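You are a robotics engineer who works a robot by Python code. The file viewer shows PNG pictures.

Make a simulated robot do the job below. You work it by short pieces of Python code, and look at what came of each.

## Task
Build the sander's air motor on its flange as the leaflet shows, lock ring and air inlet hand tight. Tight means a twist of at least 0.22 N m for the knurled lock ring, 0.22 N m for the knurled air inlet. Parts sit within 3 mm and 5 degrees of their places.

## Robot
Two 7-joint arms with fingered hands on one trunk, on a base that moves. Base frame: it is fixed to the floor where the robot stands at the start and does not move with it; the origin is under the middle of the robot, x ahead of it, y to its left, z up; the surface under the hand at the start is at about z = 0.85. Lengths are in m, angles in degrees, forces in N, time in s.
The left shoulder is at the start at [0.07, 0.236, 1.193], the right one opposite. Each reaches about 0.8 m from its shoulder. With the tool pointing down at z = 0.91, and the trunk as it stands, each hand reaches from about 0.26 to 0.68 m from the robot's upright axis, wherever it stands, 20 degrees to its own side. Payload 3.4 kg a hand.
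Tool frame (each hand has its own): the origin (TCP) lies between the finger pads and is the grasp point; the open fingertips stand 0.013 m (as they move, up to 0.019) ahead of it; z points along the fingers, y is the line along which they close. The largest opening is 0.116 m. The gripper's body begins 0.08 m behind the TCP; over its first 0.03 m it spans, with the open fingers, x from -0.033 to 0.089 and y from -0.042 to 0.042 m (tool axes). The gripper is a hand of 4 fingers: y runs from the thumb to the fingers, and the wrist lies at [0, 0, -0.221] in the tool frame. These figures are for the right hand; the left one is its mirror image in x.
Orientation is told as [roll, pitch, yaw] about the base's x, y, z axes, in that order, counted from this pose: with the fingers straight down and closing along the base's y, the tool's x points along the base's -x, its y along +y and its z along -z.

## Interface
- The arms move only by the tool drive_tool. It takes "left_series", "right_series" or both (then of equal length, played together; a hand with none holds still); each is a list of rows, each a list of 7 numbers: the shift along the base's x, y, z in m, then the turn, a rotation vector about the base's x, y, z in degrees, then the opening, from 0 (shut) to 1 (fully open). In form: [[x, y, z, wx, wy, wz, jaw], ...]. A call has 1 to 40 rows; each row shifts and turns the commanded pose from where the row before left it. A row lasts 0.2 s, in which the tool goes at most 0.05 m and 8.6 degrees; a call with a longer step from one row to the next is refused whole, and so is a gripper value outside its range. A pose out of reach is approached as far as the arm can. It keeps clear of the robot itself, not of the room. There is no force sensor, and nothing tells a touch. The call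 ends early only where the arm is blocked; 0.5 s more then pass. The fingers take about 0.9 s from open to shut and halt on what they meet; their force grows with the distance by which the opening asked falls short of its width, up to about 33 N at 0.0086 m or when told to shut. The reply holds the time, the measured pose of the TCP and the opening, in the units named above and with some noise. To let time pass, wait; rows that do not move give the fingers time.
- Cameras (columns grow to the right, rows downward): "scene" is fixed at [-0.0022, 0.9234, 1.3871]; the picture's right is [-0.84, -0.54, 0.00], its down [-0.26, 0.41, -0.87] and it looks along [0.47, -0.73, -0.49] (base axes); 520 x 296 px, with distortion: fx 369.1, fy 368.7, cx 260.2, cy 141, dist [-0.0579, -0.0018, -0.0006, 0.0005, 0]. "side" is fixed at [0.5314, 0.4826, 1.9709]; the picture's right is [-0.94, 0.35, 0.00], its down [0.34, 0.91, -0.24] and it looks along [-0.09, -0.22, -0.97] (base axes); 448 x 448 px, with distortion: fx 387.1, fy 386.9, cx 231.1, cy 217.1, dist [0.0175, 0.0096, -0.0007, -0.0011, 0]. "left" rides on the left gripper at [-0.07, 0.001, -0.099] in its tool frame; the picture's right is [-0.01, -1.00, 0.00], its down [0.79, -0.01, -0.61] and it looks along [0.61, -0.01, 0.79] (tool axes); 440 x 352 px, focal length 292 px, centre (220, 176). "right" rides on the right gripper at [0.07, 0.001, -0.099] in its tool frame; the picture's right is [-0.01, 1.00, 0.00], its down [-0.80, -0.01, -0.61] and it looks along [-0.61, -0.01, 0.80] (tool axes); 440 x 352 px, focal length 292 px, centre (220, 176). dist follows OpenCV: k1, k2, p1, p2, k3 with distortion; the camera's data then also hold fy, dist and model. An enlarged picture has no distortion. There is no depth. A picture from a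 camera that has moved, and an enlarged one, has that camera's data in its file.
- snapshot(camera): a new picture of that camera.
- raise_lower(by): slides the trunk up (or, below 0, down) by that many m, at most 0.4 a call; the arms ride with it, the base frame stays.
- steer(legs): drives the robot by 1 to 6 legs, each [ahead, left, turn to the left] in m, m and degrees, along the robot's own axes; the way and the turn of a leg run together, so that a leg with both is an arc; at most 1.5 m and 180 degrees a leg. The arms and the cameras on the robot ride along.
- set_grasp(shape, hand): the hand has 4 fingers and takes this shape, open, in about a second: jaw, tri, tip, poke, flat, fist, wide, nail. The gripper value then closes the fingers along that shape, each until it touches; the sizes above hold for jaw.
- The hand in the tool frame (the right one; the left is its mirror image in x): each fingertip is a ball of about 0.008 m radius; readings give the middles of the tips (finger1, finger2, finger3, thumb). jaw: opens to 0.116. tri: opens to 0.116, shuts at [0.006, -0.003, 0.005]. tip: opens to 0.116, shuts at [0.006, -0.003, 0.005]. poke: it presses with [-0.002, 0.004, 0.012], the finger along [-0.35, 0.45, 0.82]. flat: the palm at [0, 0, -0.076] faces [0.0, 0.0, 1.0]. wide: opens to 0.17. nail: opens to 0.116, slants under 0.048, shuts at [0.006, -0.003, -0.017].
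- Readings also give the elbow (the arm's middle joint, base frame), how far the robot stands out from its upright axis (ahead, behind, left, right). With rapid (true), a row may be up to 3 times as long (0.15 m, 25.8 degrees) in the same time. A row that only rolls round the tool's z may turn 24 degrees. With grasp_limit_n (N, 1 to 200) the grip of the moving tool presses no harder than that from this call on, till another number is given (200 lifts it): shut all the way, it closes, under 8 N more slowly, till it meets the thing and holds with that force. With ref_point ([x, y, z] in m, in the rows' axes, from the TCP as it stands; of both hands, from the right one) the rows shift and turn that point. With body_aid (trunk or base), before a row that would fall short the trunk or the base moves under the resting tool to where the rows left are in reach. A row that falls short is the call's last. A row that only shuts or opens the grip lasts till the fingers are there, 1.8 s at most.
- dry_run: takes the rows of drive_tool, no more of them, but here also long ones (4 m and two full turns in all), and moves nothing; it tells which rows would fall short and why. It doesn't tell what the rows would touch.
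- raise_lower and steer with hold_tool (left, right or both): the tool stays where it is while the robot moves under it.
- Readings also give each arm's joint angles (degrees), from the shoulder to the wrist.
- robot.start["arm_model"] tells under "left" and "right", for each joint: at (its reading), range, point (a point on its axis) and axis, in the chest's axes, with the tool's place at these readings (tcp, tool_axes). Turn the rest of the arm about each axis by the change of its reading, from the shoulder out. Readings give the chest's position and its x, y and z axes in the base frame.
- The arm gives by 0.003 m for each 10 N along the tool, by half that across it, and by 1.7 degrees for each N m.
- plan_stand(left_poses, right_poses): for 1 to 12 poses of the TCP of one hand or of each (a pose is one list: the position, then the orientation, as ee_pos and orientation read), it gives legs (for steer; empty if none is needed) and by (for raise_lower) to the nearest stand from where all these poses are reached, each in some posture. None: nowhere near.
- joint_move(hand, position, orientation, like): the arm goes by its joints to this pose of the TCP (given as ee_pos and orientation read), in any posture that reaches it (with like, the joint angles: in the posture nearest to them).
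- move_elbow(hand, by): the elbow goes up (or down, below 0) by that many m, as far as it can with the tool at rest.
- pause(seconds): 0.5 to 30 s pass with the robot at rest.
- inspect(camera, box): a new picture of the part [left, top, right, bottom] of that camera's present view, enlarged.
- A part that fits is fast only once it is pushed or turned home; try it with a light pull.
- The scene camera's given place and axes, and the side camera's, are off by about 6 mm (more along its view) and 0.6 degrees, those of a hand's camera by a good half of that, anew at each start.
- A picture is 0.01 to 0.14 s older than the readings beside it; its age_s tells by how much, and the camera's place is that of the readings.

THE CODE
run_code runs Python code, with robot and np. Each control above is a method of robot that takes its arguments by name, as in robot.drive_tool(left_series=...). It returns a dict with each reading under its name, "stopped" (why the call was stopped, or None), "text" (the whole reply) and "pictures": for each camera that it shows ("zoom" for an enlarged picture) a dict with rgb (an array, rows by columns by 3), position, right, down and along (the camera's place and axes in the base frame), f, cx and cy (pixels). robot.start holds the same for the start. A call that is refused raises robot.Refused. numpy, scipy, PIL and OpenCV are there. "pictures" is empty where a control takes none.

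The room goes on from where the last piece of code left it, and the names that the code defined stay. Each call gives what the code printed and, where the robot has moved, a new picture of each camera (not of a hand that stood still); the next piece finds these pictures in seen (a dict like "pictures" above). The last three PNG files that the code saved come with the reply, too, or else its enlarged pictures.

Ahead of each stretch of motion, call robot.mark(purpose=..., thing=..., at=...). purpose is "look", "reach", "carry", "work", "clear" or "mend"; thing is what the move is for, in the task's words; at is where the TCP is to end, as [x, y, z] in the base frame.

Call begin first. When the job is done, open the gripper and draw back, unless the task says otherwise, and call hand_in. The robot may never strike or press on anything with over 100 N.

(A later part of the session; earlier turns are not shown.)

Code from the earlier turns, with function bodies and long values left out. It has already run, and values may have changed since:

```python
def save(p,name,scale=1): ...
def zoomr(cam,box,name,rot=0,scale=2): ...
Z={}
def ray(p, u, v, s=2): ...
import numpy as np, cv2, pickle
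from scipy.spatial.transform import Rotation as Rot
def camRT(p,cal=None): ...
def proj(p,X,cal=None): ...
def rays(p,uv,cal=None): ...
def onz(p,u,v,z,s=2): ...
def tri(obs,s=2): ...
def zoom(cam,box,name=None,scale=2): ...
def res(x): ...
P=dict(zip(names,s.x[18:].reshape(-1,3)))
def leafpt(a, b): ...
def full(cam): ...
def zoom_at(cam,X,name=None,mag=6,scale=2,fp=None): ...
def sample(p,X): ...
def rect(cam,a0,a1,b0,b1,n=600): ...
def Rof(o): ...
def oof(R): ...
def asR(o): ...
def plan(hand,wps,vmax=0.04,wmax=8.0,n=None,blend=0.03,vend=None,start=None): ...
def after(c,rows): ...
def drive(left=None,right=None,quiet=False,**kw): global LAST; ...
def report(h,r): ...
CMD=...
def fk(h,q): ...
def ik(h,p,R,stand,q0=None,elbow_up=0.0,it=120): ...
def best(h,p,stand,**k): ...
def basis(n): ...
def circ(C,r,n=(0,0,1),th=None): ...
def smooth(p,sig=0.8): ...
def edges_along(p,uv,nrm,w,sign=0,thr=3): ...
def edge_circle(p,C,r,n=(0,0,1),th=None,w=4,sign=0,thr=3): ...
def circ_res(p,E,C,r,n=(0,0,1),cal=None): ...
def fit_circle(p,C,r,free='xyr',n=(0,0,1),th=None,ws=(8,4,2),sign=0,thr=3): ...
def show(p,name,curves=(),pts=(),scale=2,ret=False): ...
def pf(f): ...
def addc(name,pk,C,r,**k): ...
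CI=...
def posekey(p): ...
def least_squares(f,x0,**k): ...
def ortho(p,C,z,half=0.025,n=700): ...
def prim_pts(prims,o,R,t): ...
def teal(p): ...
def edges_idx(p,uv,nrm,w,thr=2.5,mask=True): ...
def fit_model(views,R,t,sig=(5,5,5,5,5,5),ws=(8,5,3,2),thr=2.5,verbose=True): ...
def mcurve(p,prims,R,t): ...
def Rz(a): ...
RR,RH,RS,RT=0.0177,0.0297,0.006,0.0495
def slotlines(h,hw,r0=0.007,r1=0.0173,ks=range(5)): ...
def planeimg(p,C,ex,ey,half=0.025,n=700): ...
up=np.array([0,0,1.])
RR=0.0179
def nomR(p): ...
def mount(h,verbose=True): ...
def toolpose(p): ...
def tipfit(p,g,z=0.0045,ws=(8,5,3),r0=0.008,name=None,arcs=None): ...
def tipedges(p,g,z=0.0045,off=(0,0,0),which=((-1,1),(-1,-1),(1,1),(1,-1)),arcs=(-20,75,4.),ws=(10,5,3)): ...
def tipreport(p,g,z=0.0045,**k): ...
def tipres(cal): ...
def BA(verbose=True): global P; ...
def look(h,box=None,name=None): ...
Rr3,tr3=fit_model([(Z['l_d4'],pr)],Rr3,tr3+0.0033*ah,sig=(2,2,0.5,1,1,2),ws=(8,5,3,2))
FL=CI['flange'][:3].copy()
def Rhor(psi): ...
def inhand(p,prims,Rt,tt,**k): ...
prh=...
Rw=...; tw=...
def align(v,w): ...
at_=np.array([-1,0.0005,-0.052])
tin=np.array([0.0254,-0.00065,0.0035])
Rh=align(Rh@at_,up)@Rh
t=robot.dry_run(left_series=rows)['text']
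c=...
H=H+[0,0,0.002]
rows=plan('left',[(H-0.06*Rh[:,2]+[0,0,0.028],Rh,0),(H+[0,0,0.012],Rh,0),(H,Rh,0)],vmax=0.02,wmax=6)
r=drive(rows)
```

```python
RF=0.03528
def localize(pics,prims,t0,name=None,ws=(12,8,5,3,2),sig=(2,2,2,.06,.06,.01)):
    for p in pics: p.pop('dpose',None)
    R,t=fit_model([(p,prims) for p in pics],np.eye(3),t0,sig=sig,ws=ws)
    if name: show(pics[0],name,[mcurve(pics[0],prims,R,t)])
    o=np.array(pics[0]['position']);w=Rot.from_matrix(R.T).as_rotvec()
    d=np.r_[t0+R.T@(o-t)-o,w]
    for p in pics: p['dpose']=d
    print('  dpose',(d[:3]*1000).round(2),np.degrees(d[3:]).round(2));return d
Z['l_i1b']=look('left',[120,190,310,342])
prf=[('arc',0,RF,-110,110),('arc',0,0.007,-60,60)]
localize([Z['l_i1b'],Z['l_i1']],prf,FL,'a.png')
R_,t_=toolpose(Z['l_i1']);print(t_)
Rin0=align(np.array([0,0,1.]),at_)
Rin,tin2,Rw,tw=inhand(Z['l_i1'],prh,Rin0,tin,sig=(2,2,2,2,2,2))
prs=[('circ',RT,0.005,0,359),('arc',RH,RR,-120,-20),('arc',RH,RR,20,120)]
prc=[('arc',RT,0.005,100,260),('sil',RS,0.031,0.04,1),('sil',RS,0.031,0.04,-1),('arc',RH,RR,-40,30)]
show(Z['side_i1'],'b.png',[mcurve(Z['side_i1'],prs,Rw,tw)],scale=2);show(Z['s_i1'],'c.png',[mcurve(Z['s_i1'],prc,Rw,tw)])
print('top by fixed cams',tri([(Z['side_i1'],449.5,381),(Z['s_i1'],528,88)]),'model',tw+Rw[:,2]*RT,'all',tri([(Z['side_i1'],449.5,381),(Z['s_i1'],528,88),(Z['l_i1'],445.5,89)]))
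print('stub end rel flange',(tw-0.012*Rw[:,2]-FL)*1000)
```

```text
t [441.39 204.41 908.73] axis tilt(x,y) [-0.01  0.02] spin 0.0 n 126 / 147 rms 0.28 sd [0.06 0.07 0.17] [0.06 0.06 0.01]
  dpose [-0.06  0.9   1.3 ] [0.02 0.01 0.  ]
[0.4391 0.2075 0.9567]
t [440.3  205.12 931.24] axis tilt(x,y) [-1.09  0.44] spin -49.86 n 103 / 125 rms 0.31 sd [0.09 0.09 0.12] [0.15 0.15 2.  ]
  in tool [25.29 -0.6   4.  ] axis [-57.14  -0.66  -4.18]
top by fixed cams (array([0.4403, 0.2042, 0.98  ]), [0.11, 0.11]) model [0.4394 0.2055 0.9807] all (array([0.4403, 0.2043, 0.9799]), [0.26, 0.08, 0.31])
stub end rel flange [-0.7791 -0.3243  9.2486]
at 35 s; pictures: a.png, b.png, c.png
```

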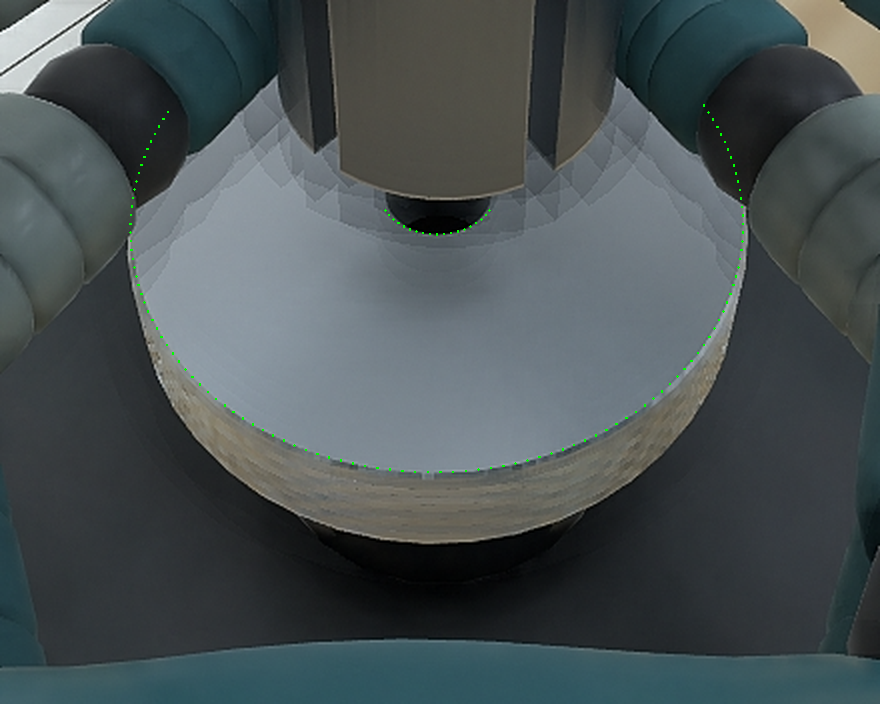

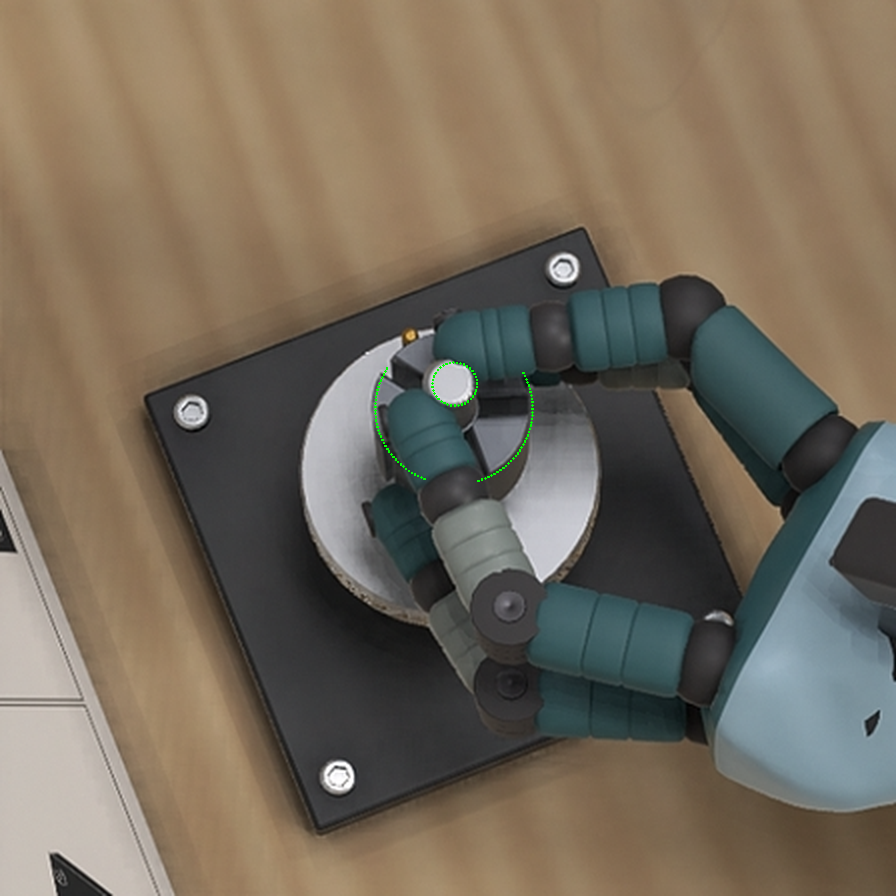

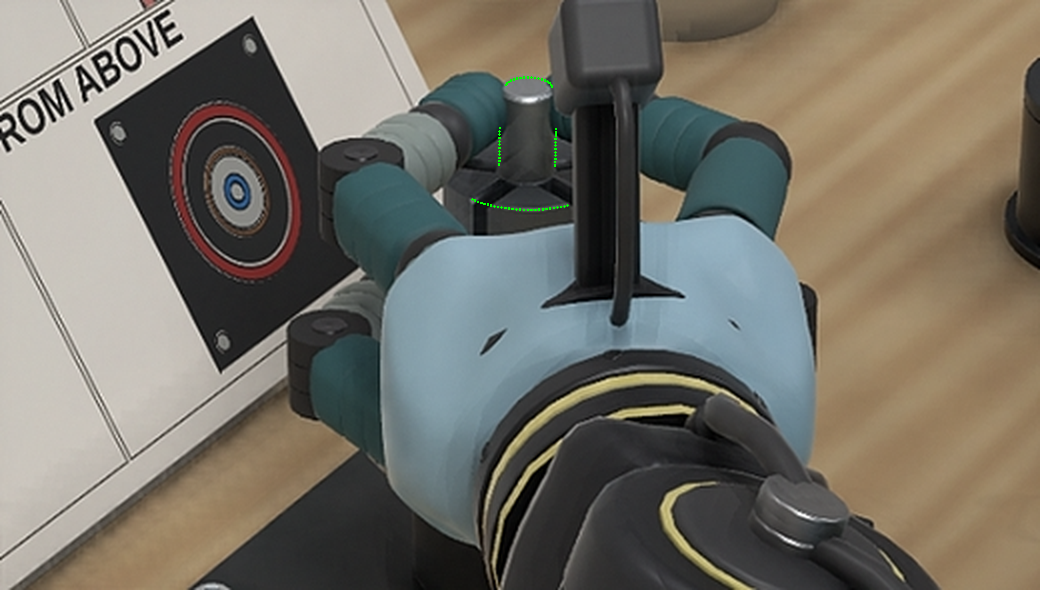

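```python
prs=[('circ',RT-0.001,RS,0,359),('circ',RH,RR,140,230),('circ',0,RR,110,150),('circ',RH,RR,-60,10)]
tw0=tw+[0.0007,-0.001,-0.0007]
for views in ([(Z['side_i1'],prs),(Z['s_i1'],prc)],[(Z['side_i1'],prs),(Z['s_i1'],prc),(Z['l_i1'],prh)]):
    R2,t2=fit_model(views,Rw,tw0,sig=(2,2,2,2,2,.01),ws=(3,2,1.5));print('stub end rel flange',(t2-0.012*R2[:,2]-FL)*1000)
im=show(Z['side_i1'],None,[mcurve(Z['side_i1'],prs,R2,t2),circ(FL,RF)],scale=5);im.crop((700,750,1600,1600)).save('a.png')
show(Z['l_i1'],'b.png',[mcurve(Z['l_i1'],prh,R2,t2)])
f=fit_circle(Z['side_i1'],FL,RF,'xyr',ws=(3,2));print(pf(f))
```

```text
t [441.28 204.14 930.5 ] axis tilt(x,y) [-1.2   1.08] spin -49.85 n 78 / 87 rms 0.28 sd [0.46 0.28 0.29] [0.62 0.78 0.01]
stub end rel flange [ 0.2316 -1.4402  8.5158]
t [440.38 204.9  930.59] axis tilt(x,y) [ 0.02 -0.58] spin -49.86 n 163 / 191 rms 0.34 sd [0.08 0.08 0.06] [0.15 0.14 0.01]
stub end rel flange [-0.9316 -0.3307  8.5981]
C [441.29 205.16 909.99] r 35.29 rms 0.19 N (72, 82)
at 35 s; pictures: a.png, b.png
```

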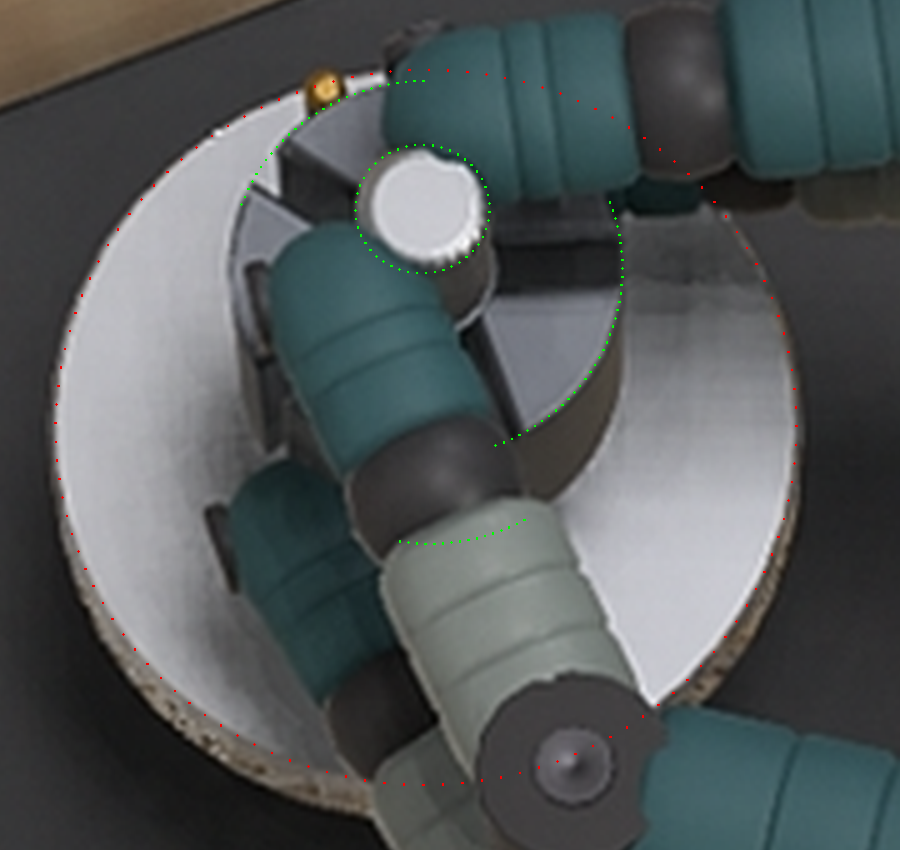

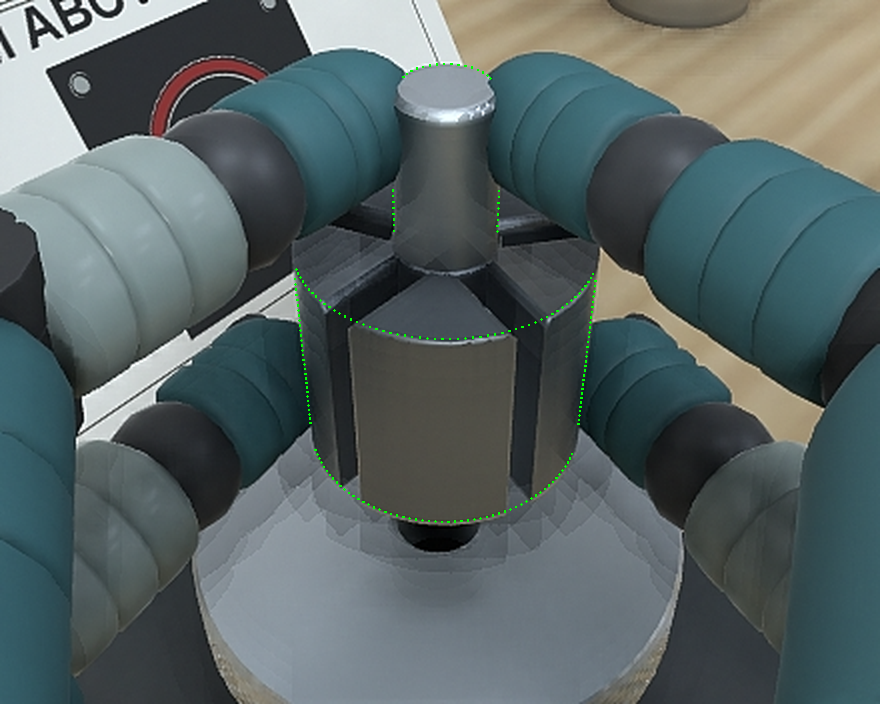

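```python
p0=CMD['left']['p']+[0.0005,0.0007,0]
rows=plan('left',[(p0+[0,0,-0.004],None,0),(p0+[0,0,-0.017],None,0)],vmax=0.004,blend=0.002)
r=drive(rows);print(r['left_fingertips'])
Z['l_i2']=look('left',[95,95,335,287],'a.png');Z['l_i2b']=look('left',[110,180,320,348])
localize([Z['l_i2b'],Z['l_i2']],[('arc',0,RF,-90,90)],FL,'b.png')
Rin,tin2,Rw,tw=inhand(Z['l_i2'],prh,Rin,tin2,sig=(2,2,2,2,2,2));print((tw-FL)*1000)
Z['side_i2']=zoom_at('side',FL+[0,0,0.02],'c.png')
```

```text
left t 36.7 cmd [0.4419 0.2076 0.9385] [  0.55 -87.02 -50.55] 0.0 | read [0.4401, 0.2078, 0.9384] [-2.2, -86.9, -47.6] gap 0.019 q [-28.0, 28.1, -11.3, 127.7, -84.6, 25.3, -167.0]
[[-0.019, 0.0091, 0.0039], [0.0188, 0.0219, 0.0037], [0.019, -0.0225, 0.0045], [-0.0191, -0.0115, 0.0031]]
t [442.77 203.68 908.46] axis tilt(x,y) [-0.  0.] spin 0.0 n 105 / 119 rms 0.21 sd [0.12 0.15 0.33] [0.06 0.06 0.01]
  dpose [-1.47  1.68  1.53] [ 0.  0. -0.]
t [440.85 205.91 914.38] axis tilt(x,y) [-1.02  0.65] spin -49.63 n 102 / 127 rms 0.28 sd [0.09 0.09 0.12] [0.15 0.14 2.  ]
  in tool [25.17 -0.75  3.84] axis [-57.13  -0.43  -4.37]
[-0.4505  0.5579  4.3863]
at 37 s; pictures: scene, left, side, a.png, b.png, c.png
```

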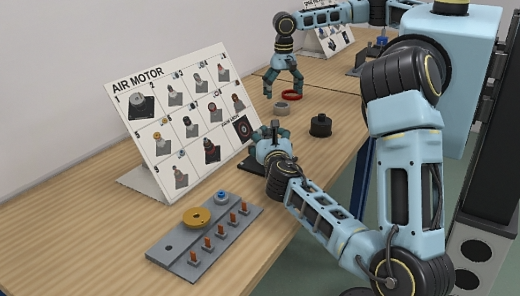

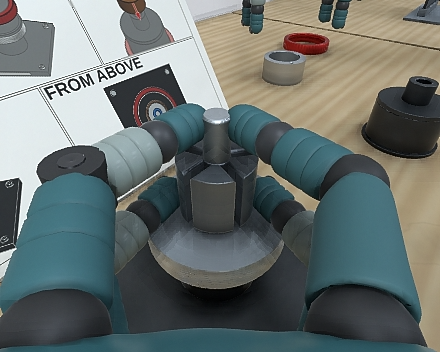

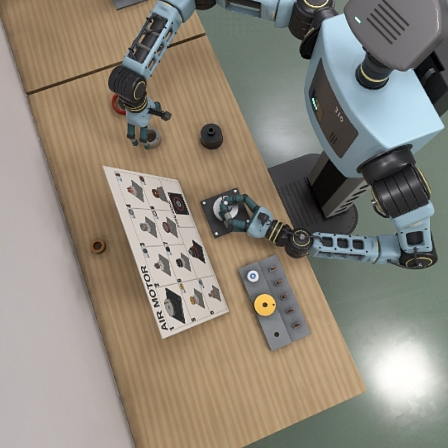

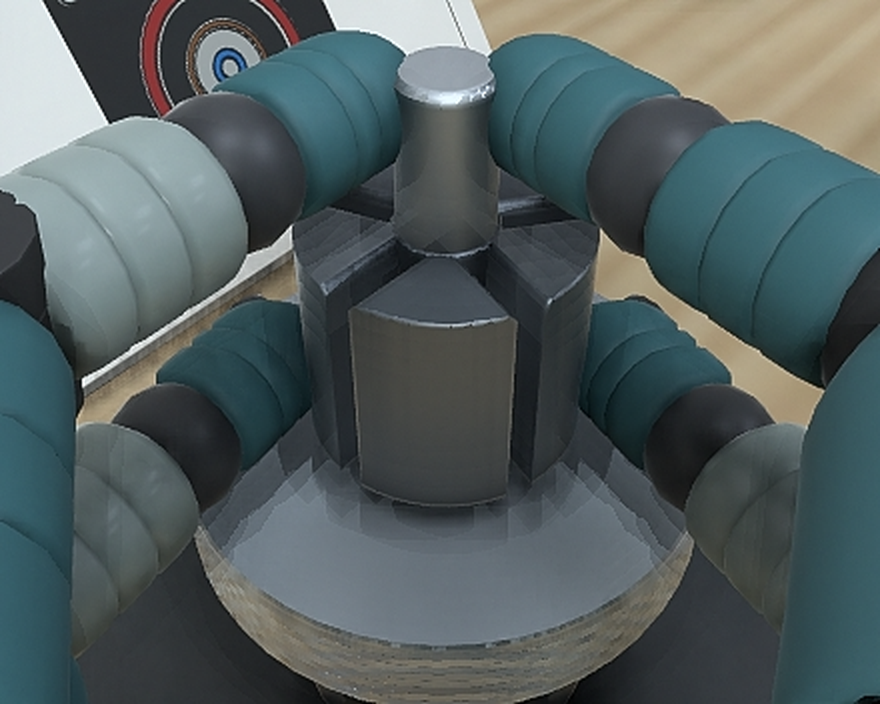

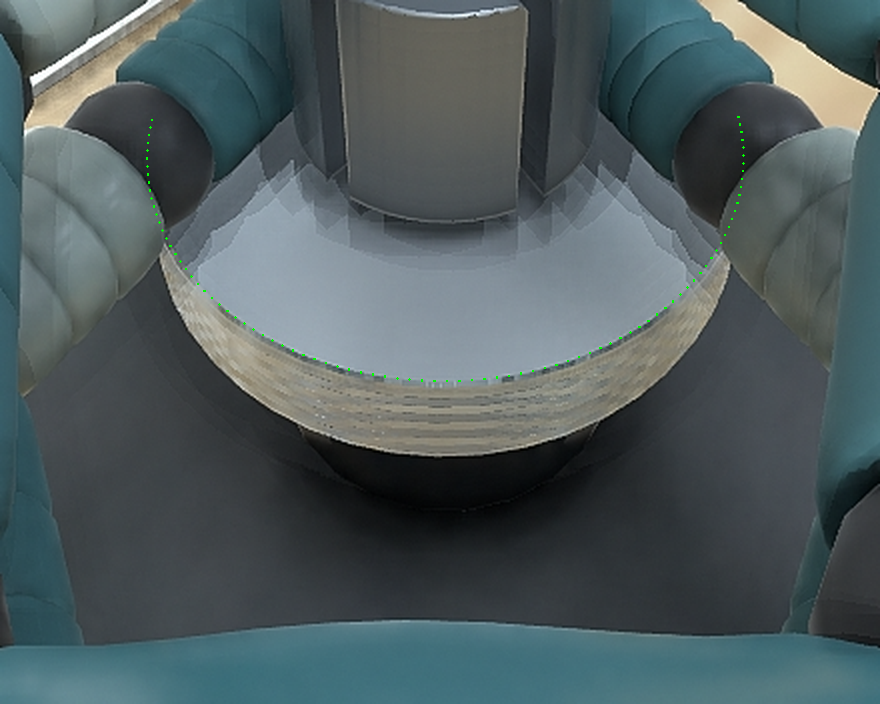

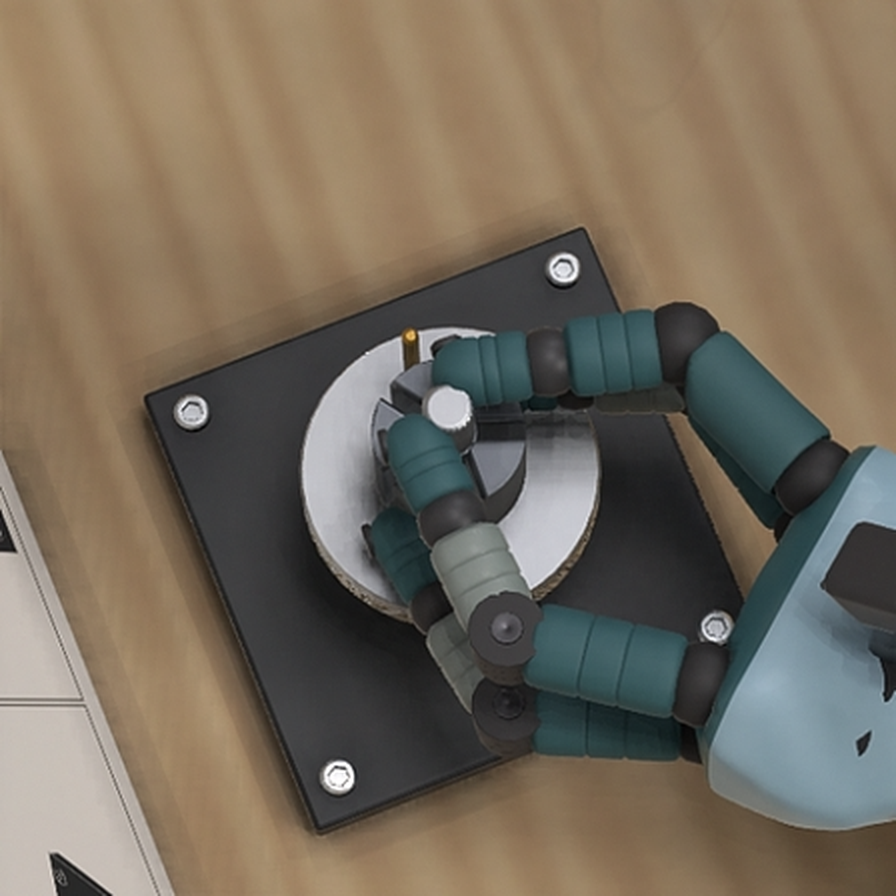

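```python
robot.mark(purpose='clear',thing='rotor',at=list(map(float,CMD['left']['p']-0.04*Rh[:,2]+[0,0,0.02])))
p0=CMD['left']['p'].copy()
r=drive([[0,0,0,0,0,0,0.42]])
Z['l_i3']=look('left',[95,95,335,287],'a.png')
def pinch_tcp(X,yaw,zt=0.004,h='left'):
    R=Rof([0,0,yaw]);return np.asarray(X)-R@[-0.019 if h=='left' else 0.019,0,zt]
G=pinch_tcp(FL+[0,0,0.043],-50)
rows=plan('left',[(p0-0.01*Rh[:,2]+[0,0,0.035],None,0.42),(G+[0,0,0.05],-50,0.25),(G+[0,0,0.02],-50,0.2)],vmax=0.025,wmax=7,blend=0.015)
print(len(rows),robot.dry_run(left_series=rows)['text'])
```

```text
left t 37.9 cmd [0.4419 0.2076 0.9385] [  0.55 -87.02 -50.55] 0.42 | read [0.4399, 0.208, 0.9386] [-2.5, -86.9, -47.3] gap 0.0494 q [-28.0, 28.1, -11.3, 127.7, -84.6, 25.3, -167.0]
17 left hand would fall short: row 6, 7, 8, 9, 10 (row 6: joint 4 at its end (1 is at the shoulder); short by 0.004 m and 6.0 degrees; another posture of the arm reaches the last pose; with body_aid the robot looks for a place from which the rows are in reach)
left fingertips at the last pose, as now bent (base frame): [[0.464, 0.226, 0.973], [0.44, 0.256, 0.973], [0.389, 0.213, 0.973], [0.415, 0.185, 0.973]]
at 38 s; pictures: scene, left, side, a.png
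```

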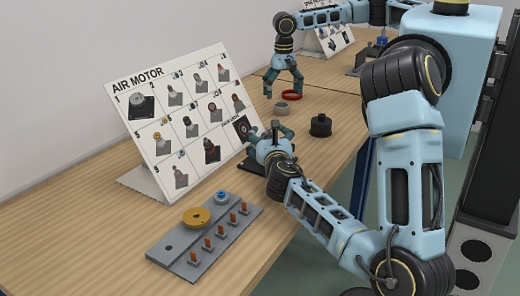

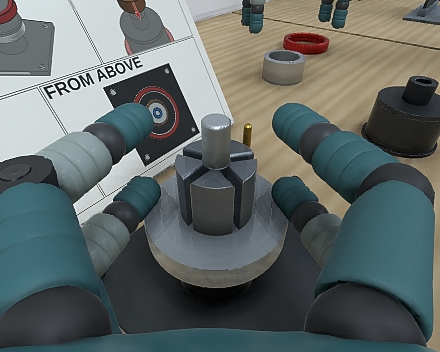

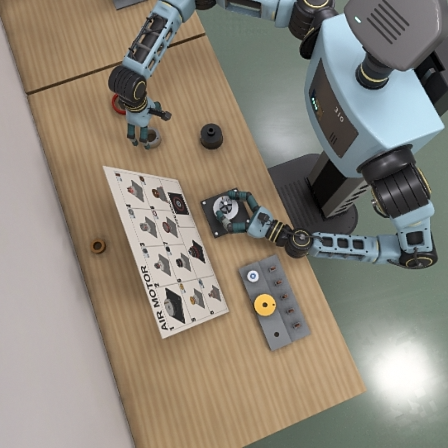

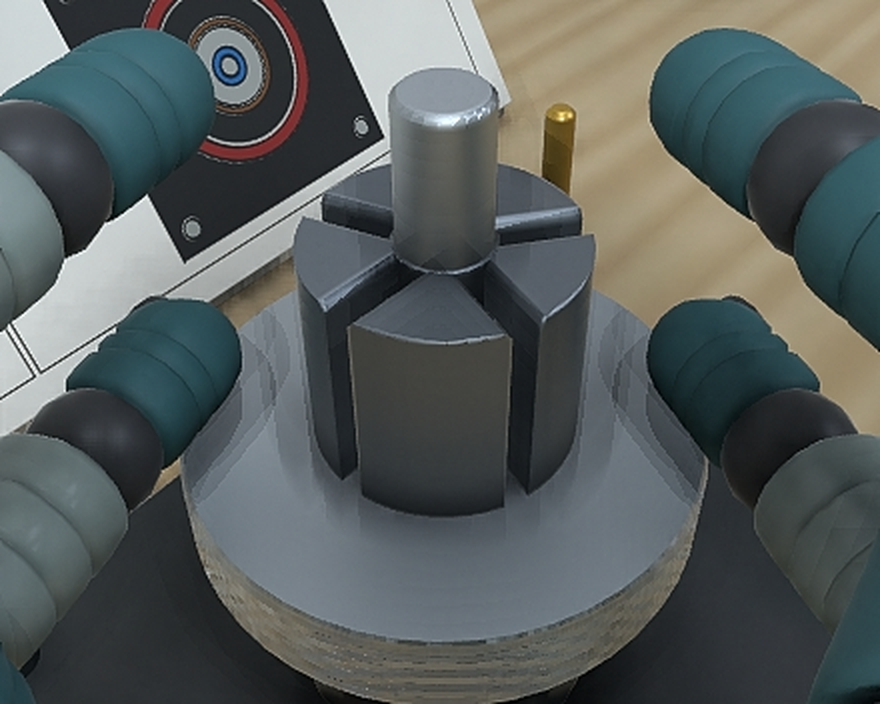

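```python
Rm=Rot.from_rotvec(0.5*Rot.from_matrix(Rof([0,0,-50])@Rh.T).as_rotvec()).as_matrix()@Rh
rows=plan('left',[(p0+[0.003,-0.003,0.035],None,0.42),([0.458,0.186,1.0],Rm,0.35),(G+[0.001,0,0.045],-50,0.25),(G+[0.001,0,0.022],-50,0.22)],vmax=0.025,wmax=7,blend=0.015)
t=robot.dry_run(left_series=rows)['text'];print(len(rows),t)
if t.startswith('every row'):
    robot.mark(purpose='mend',thing='rotor',at=list(map(float,G)))
    r=drive(rows);print(r['left_elbow'])
    Z['l_s1']=look('left',[125,25,305,169],'a.png')
```

```text
16 every row is in reach
left fingertips at the last pose, as now bent (base frame): [[0.465, 0.226, 0.975], [0.441, 0.256, 0.975], [0.39, 0.213, 0.975], [0.416, 0.185, 0.975]]
left t 41.6 cmd [0.4301 0.2199 0.979 ] [ -0.   0. -50.] 0.22 | read [0.4277, 0.2214, 0.979] [0.3, 0.2, -50.1] gap 0.0249 q [64.4, 30.7, -62.1, 116.4, -104.8, 111.8, -62.8]
[0.3376, 0.4917, 1.0977]
at 42 s; pictures: scene, left, side, a.png
```

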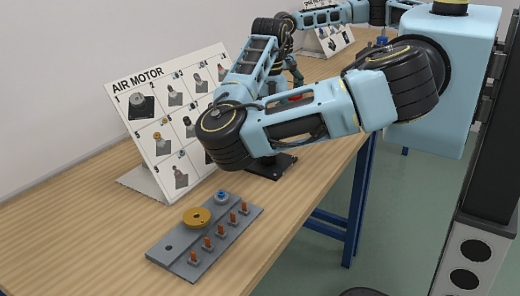

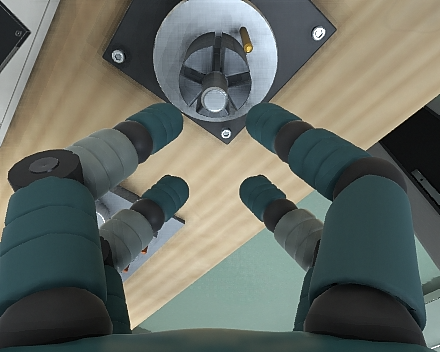

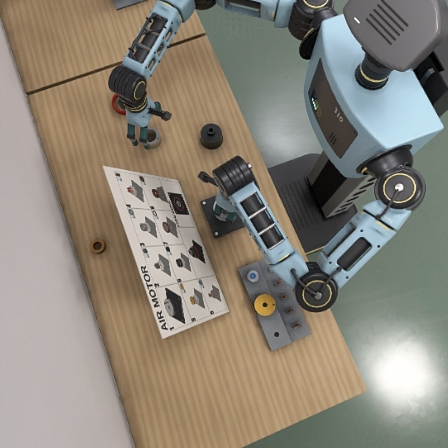

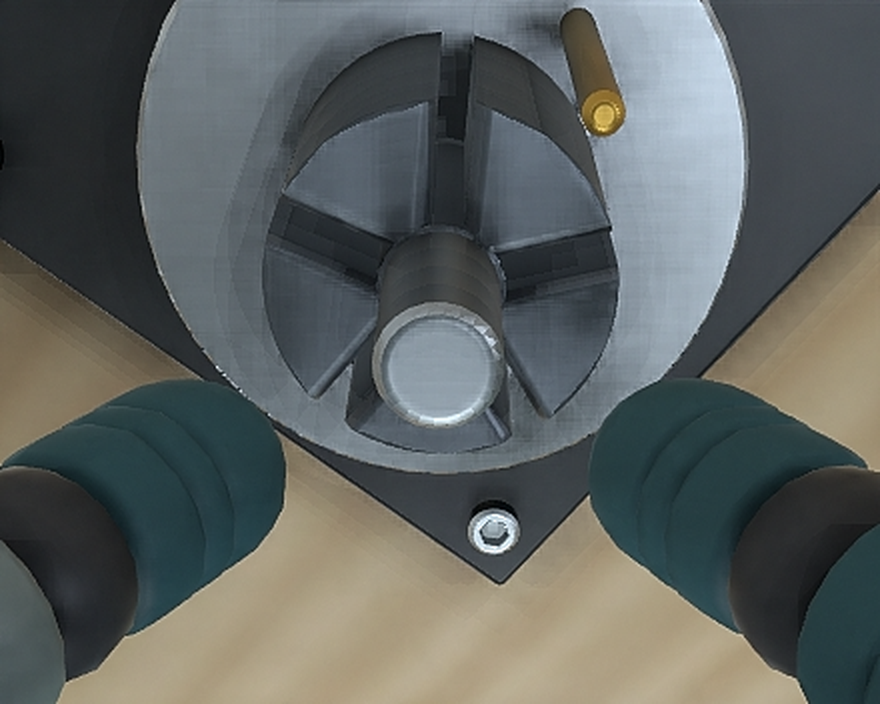

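```python
Z['l_s1b']=look('left',[125,0,305,144])
localize([Z['l_s1b'],Z['l_s1']],[('circ',0,RF,0,359)],FL,'b.png')
R_,t_=toolpose(Z['l_s1']);print(t_,oof(R_),'flange in tool',R_.T@(FL+[0,0,0.043]-t_)*1000)
pro=[('circ',RH,RR,0,359),('circ',RT,0.005,0,359)]+slotlines(RH,0.003,0.008,0.017)
Rw,tw=fit_model([(Z['l_s1'],pro)],Rz(-54),FL,sig=(.5,.5,.5,.1,.1,3),ws=(5,3,2))
show(Z['l_s1'],'a.png',[mcurve(Z['l_s1'],pro,Rw,tw)])
PIN=(P['pintop']+P['pinbot'])/2-FL;pa=np.degrees(np.arctan2(PIN[1],PIN[0]));print(pa,np.linalg.norm(PIN[:2]))
pt=onz(Z['l_s1'],603,117,0.946)-FL;print(pt*1000,np.degrees(np.arctan2(pt[1],pt[0])))
```

```text
t [441.48 203.87 909.72] axis tilt(x,y) [-0.    0.02] spin 0.0 n 209 / 231 rms 0.26 sd [0.04 0.03 0.09] [0.06 0.06 0.01]
  dpose [-0.17  1.43  0.26] [ 0.02  0.   -0.  ]
[0.4277 0.2214 0.9792] [  0.2251   0.2627 -50.2075] flange in tool [-21.1006   0.0841  26.1396]
t [441.19 205.17 910.13] axis tilt(x,y) [-0.04  0.04] spin -54.73 n 181 / 221 rms 0.37 sd [0.06 0.07 0.14] [0.09 0.09 0.11]
-89.01922067678153 0.023885748375085964
[  0.3009 -23.6682  36.0091] -89.27151174257617
at 42 s; pictures: b.png, a.png
```

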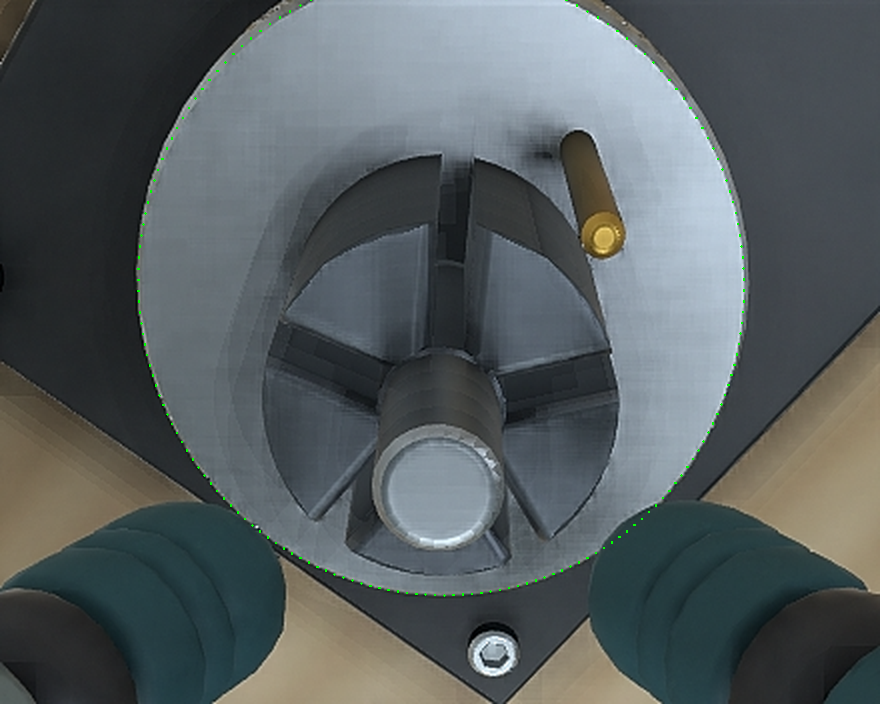

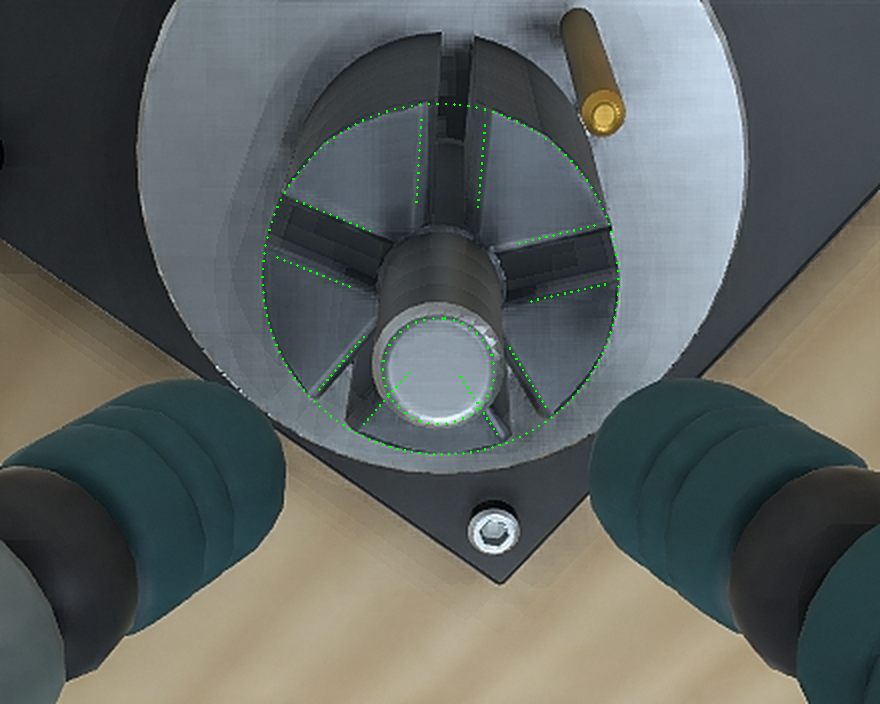

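```python
def arc_rows(h,centre_off,deg,jaw,step=7.0,dz=0.0,start=None):
    """turn about the vertical line through TCP+centre_off"""
    n=max(1,int(np.ceil(abs(deg)/step))+1);k=np.arange(n)+.5;v=np.minimum(1,np.minimum(k,n-k)/1.0);v=v/v.sum()
    rows=[];o=-np.array([centre_off[0],centre_off[1],0.])
    for f in v:
        o2=Rz(deg*f)@o;d=o2-o;o=o2;rows.append([float(d[0]),float(d[1]),float(dz*f),0,0,float(deg*f),jaw])
    return rows
c=CMD['left']['p']+[0.00135,-0.0016,-0.022]
rows=plan('left',[(c,None,0.17)],vmax=0.01)+[[0,0,0,0,0,0,0.0]]
off=Rof([0,0,-50])@[-0.019,0,0]
rows+=arc_rows('left',off,-34.5,0.0,step=6)
r=drive(rows,grasp_limit_n=10);print(r['left_fingertips'])
Z['l_s2']=look('left',[125,20,305,164],'a.png')
```

```text
left t 45.3 cmd [0.4418 0.2227 0.957 ] [ -0.    0.  -84.5] 0.0 | read [0.4405, 0.222, 0.9575] [0.0, 0.2, -84.7] gap 0.005 q [73.0, 34.8, -75.1, 114.0, -101.1, 100.1, -98.2]
[[-0.02, 0.011, 0.0051], [0.0195, 0.0052, 0.0038], [0.0194, -0.0058, 0.0042], [-0.0193, -0.0127, 0.0039]]
at 45 s; pictures: scene, left, side, a.png
```

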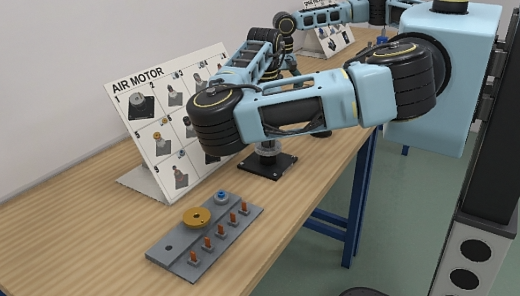

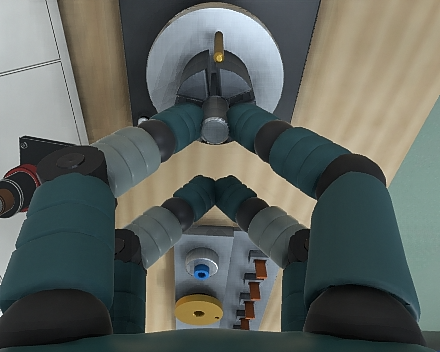

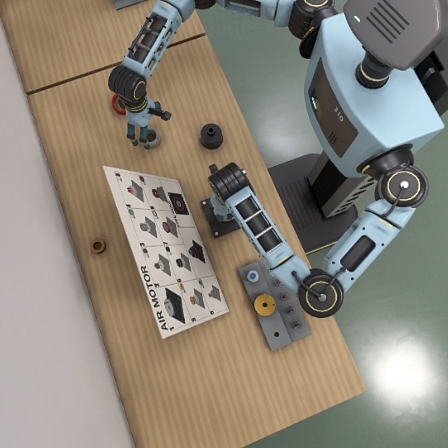

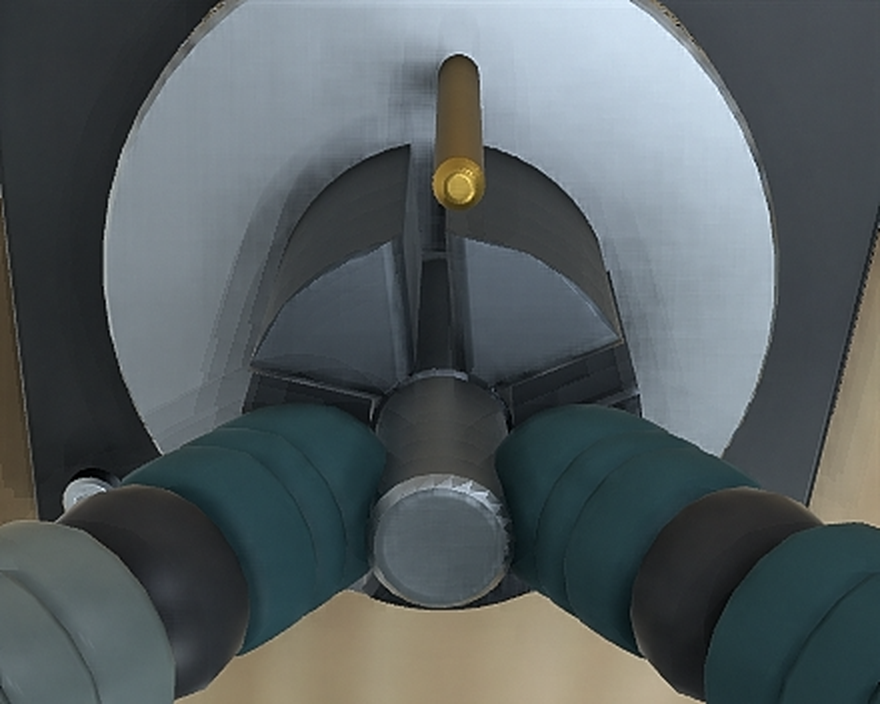

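```python
localize([Z['l_s2']],[('arc',0,RF,-125,125)],FL)
R_,t_=toolpose(Z['l_s2']);print(t_,oof(R_),'flange in tool',R_.T@(FL+[0,0,0.043]-t_)*1000)
pro2=[('arc',RH,RR,-70,70),('circ',RT,0.005,0,359)]+slotlines(RH,0.003,0.008,0.017,ks=[0,1,4])
Rw,tw=fit_model([(Z['l_s2'],pro2)],Rz(-80),FL,sig=(.5,.5,.5,.1,.1,3),ws=(5,3,2))
show(Z['l_s2'],'a.png',[mcurve(Z['l_s2'],pro2,Rw,tw)])
sp=np.degrees(np.arctan2(Rw[1,0],Rw[0,0]));need=-89.1-sp;print(need)
if -12<need<-3:
    off=FL-t_
    r=drive(arc_rows('left',Rof([0,0,-84.5])@[-0.0195,0,0],need*1.05,0.0,step=4))
    Z['l_s3']=look('left',[125,20,305,164])
    localize([Z['l_s3']],[('arc',0,RF,-125,125)],FL)
    Rw,tw=fit_model([(Z['l_s3'],pro2)],Rz(-88),FL,sig=(.5,.5,.5,.1,.1,3),ws=(5,3,2))
    show(Z['l_s3'],'b.png',[mcurve(Z['l_s3'],pro2,Rw,tw)])
```

```text
t [441.64 203.59 909.63] axis tilt(x,y) [-0.01 -0.  ] spin -0.0 n 67 / 76 rms 0.27 sd [0.03 0.04 0.13] [0.06 0.06 0.01]
  dpose [-0.31  1.77  0.37] [-0.    0.01  0.  ]
[0.4397 0.2232 0.9571] [  0.0343   0.1553 -84.5764] flange in tool [-17.945  -0.108   4.059]
t [441.01 205.28 909.98] axis tilt(x,y) [0.01 0.01] spin -81.22 n 65 / 95 rms 0.42 sd [0.08 0.1  0.25] [0.09 0.09 0.19]
-7.879574216054607
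left t 46.4 cmd [0.4446 0.2227 0.957 ] [ -0.     0.   -92.77] 0.0 | read [0.442, 0.2221, 0.9577] [-0.2, 0.4, -92.7] gap 0.005 q [73.6, 34.4, -75.7, 113.0, -100.8, 100.0, -106.6]
t [441.98 204.29 910.03] axis tilt(x,y) [-0.01 -0.  ] spin -0.0 n 70 / 76 rms 0.3 sd [0.03 0.04 0.13] [0.06 0.06 0.01]
  dpose [-0.65  1.07 -0.04] [-0.    0.01  0.  ]
t [441.23 205.18 910.44] axis tilt(x,y) [-0.01  0.  ] spin -86.87 n 59 / 95 rms 0.37 sd [0.08 0.13 0.27] [0.09 0.1  0.21]
at 46 s; pictures: scene, left, side, a.png, b.png
```

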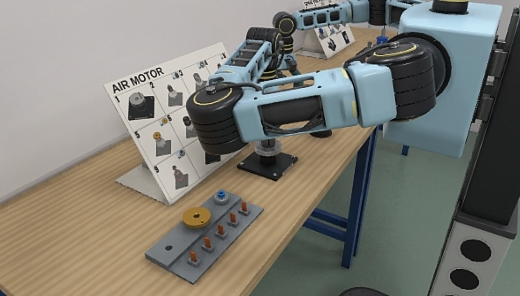

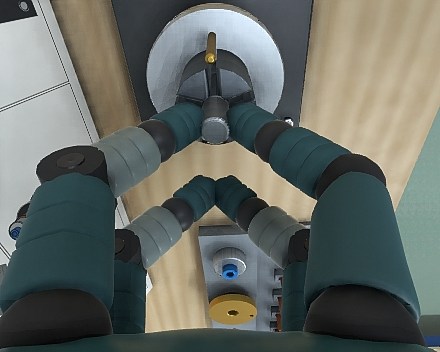

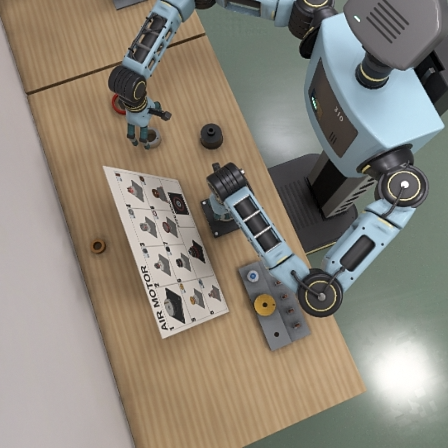

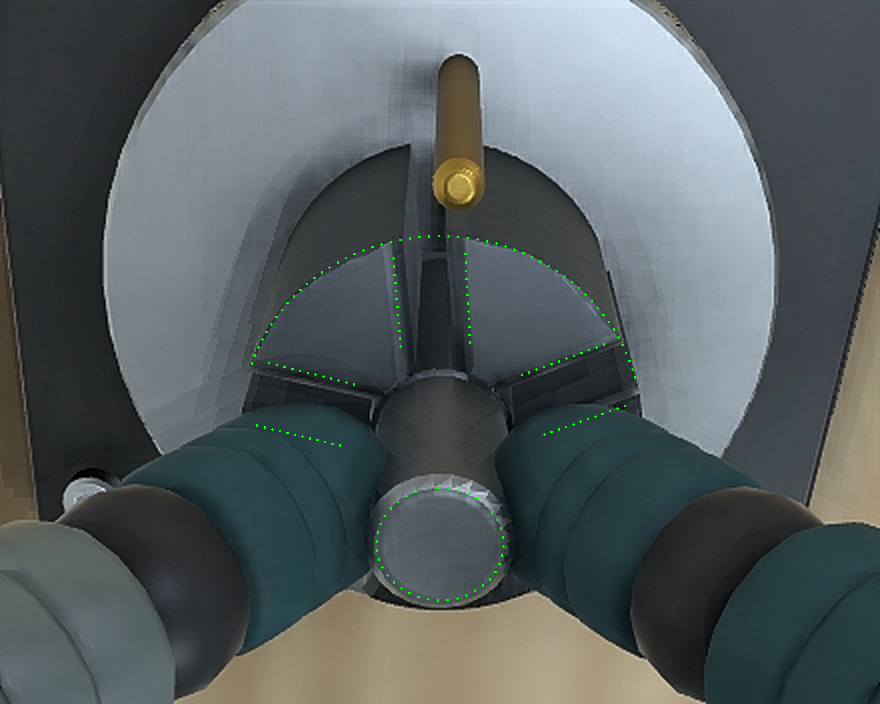

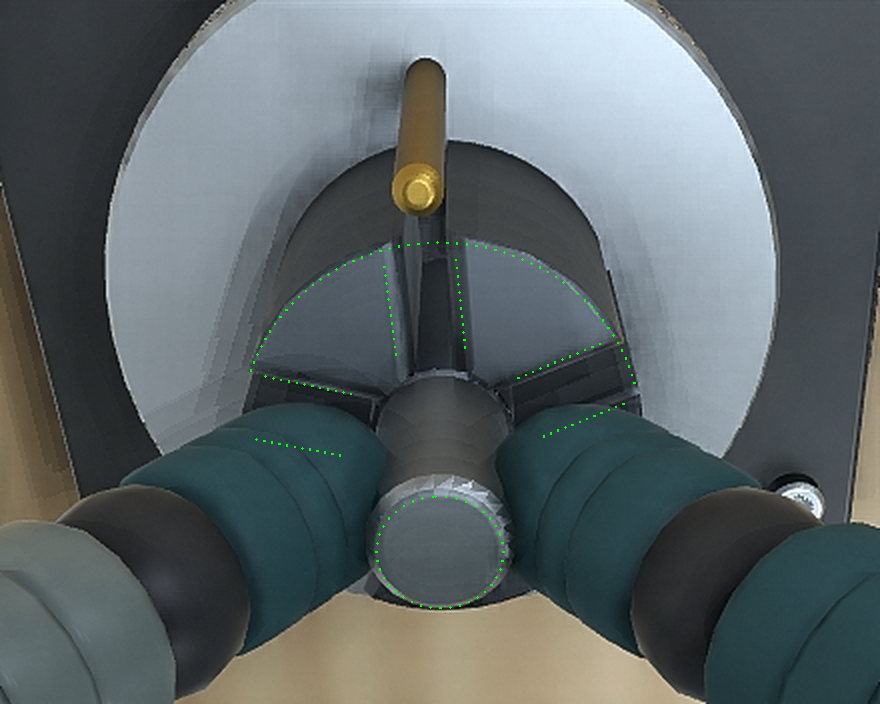

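```python
Z['r_c1']=look('right',[148,42,298,162])
p=Z['r_c1'];p.pop('dpose',None)
f=fit_circle(p,CI['cyl'][:3],0.029,'xyz',ws=(10,5,2));print(pf(f));Cc=f['C']
g=fit_circle(p,Cc+[0.002,-0.0016,0],0.0218,'xyr',ws=(6,3,1.5));print(pf(g),(g['C']-Cc)*1000)
hh=onz(p,440,174.5,Cc[2]);hh=Cc+Rz(141.3)@[0.0239,0,0]
hf=fit_circle(p,hh,0.0032,'xyr',ws=(4,2,1.5));print(pf(hf));v=hf['C']-Cc;print(np.linalg.norm(v),np.degrees(np.arctan2(v[1],v[0])))
g2=fit_circle(p,g['C']-[0,0,0.0008],0.021,'r',th=np.arange(-100,20,3.),ws=(2,1.5));print(pf(g2))
h2=fit_circle(p,hf['C']-[0,0,0.0008],0.0023,'r',th=np.arange(-120,40,6.),ws=(2,1.5));print(pf(h2))
show(p,'a.png',[circ(Cc,.029),circ(g['C'],g['r']),circ(hf['C'],hf['r']),circ(g2['C'],g2['r']),circ(h2['C'],h2['r'])])
R_,t_=toolpose(p);print(t_,oof(R_),R_.T@(Cc-t_)*1000)
q=Z['l_van'];A=[onz(q,u,v,0.885) for u,v in[(354,406),(378,406),(379,477),(355,477)]];print(np.array(A)*1000)
A=[onz(Z['l_bl3'],u,v,0.885) for u,v in[(715,426),(791,446),(782,458),(706,437)]];print(np.array(A)*1000)
```

```text
C [575.3  -97.81 880.07] r 29.00 rms 0.11 N (118, 119)
C [577.16 -99.18 880.07] r 21.62 rms 0.32 N (72, 81) [ 1.8576 -1.3681  0.    ]
C [556.74 -82.89 880.07] r 3.12 rms 0.12 N (111, 112)
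0.02381471855842009 141.2261540177173
numpy/_core/_methods.py:222: RuntimeWarning: Degrees of freedom <= 0 for slice
  ret = _var(a, axis=axis, dtype=dtype, out=out, ddof=ddof,
numpy/_core/_methods.py:180: RuntimeWarning: invalid value encountered in divide
  arrmean = um.true_divide(arrmean, div, out=arrmean,
numpy/_core/_methods.py:214: RuntimeWarning: invalid value encountered in scalar divide
  ret = ret.dtype.type(ret / rcount)
C [577.16 -99.18 879.27] r 21.00 rms nan N (0, 0)
C [556.74 -82.89 879.27] r 2.32 rms 0.11 N (27, 27)
[ 0.5725 -0.0985  0.9307] [  0.0224   0.2157 -38.2496] [-1.9859  2.3087 50.6133]
[[377.1609 578.8593 885.    ]
 [377.1565 576.1138 885.    ]
 [366.6444 575.949  885.    ]
 [366.6502 578.7781 885.    ]]
[[380.7758 408.6901 885.    ]
 [370.2124 408.0909 885.    ]
 [369.9493 410.6817 885.    ]
 [380.6924 411.0767 885.    ]]
at 46 s; pictures: a.png
```

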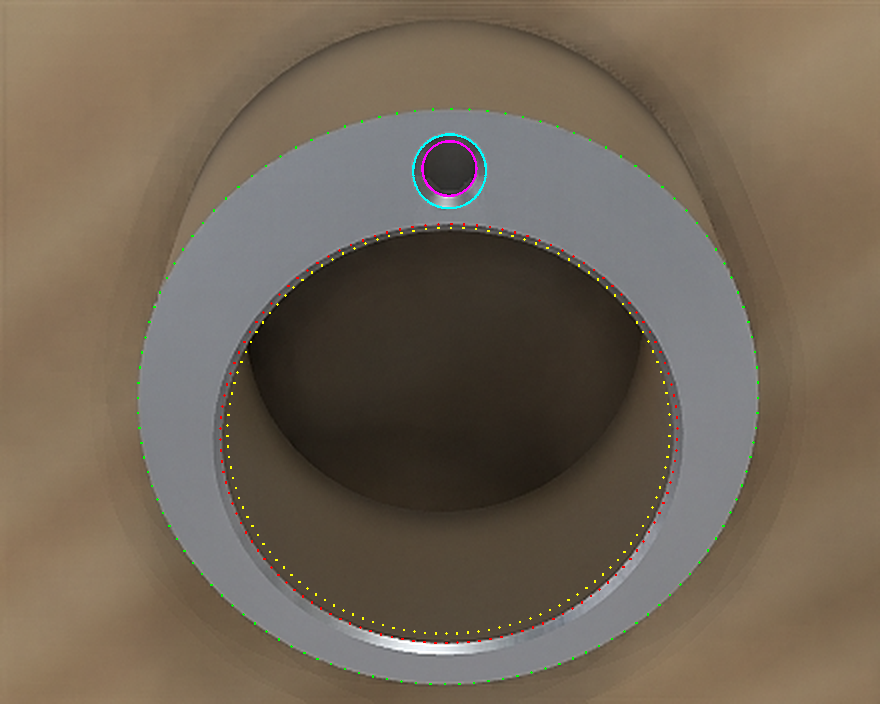

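```python
OFFL=np.array([0.0018,-0.0008,-0.0003])   # commanded minus actual, left
V=[P['v%d'%i].copy() for i in range(1,6)]
vd=V[4]-V[0];VY=np.degrees(np.arctan2(vd[1],vd[0]))-90;print(VY)
def vane_grasp(i,side):
    return pinch_tcp(V[i]+Rz(VY)@[0.0015*side,0,-0.005],VY)
robot.mark(purpose='clear',thing='rotor',at=list(map(float,vane_grasp(0,1)+[0,0,0.03])))
p0=CMD['left']['p'].copy()
rl=[[0,0,0,0,0,0,0.2]]
c=after(CMD['left'],rl)
rl+=plan('left',[(p0+[0,0,0.028],None,0.2),(vane_grasp(0,1)+OFFL+[0.01,-0.03,0.075],VY,0.12),(vane_grasp(0,1)+OFFL+[0,0,0.028],VY,0.12)],start=c,vmax=0.035,blend=0.02)
t=robot.dry_run(left_series=rl)['text'];print(len(rl),t)
if t.startswith('every row'):
    r=drive(rl);print(r['left_elbow'])
    robot.mark(purpose='reach',thing='cylinder',at=[0.575,-0.098,0.8725])
    rr=plan('right',[(CMD['right']['p']+[0.0028,0.0007,-0.0582],-38.5,0.62)],vmax=0.02)
    r=drive(None,rr)
    Z['r_c2']=look('right',[110,65,330,241],'a.png');p=Z['r_c2']
    f=fit_circle(p,Cc,0.029,'xyz',ws=(10,5,2));print(pf(f));R_,t_=toolpose(p);print(t_,oof(R_),R_.T@(f['C']-t_)*1000)
    Z['side_f1']=zoom_at('side',FL+[0,0,0.02],'b.png')
```

```text
1.1523724378722164
17 every row is in reach
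left fingertips at the last pose, as now bent (base frame): [[0.376, 0.42, 0.907], [0.338, 0.414, 0.908], [0.338, 0.403, 0.908], [0.376, 0.397, 0.908]]
left t 51.0 cmd [0.3596 0.4085 0.9117] [-0.    0.    1.15] 0.12 | read [0.3563, 0.409, 0.9121] [0.2, 0.1, 1.1] gap 0.0131 q [56.3, 82.8, -69.6, 138.8, -102.6, 84.6, -33.1]
[0.1614, 0.6431, 1.1692]
right t 52.4 cmd [ 0.5756 -0.0977  0.8718] [  0.    0.  -38.5] 0.62 | read [0.5733, -0.0983, 0.8737] [0.0, 0.3, -38.2] gap 0.0712 q [85.5, 42.3, -101.2, 80.7, 89.2, -75.4, -13.0]
C [575.41 -98.69 879.65] r 29.00 rms 0.15 N (118, 118)
[ 0.575  -0.0984  0.873 ] [ -0.1733   0.2999 -38.2133] [-0.4498 -0.049  -6.6676]
at 52 s; pictures: scene, right, left, side, a.png, b.png
```

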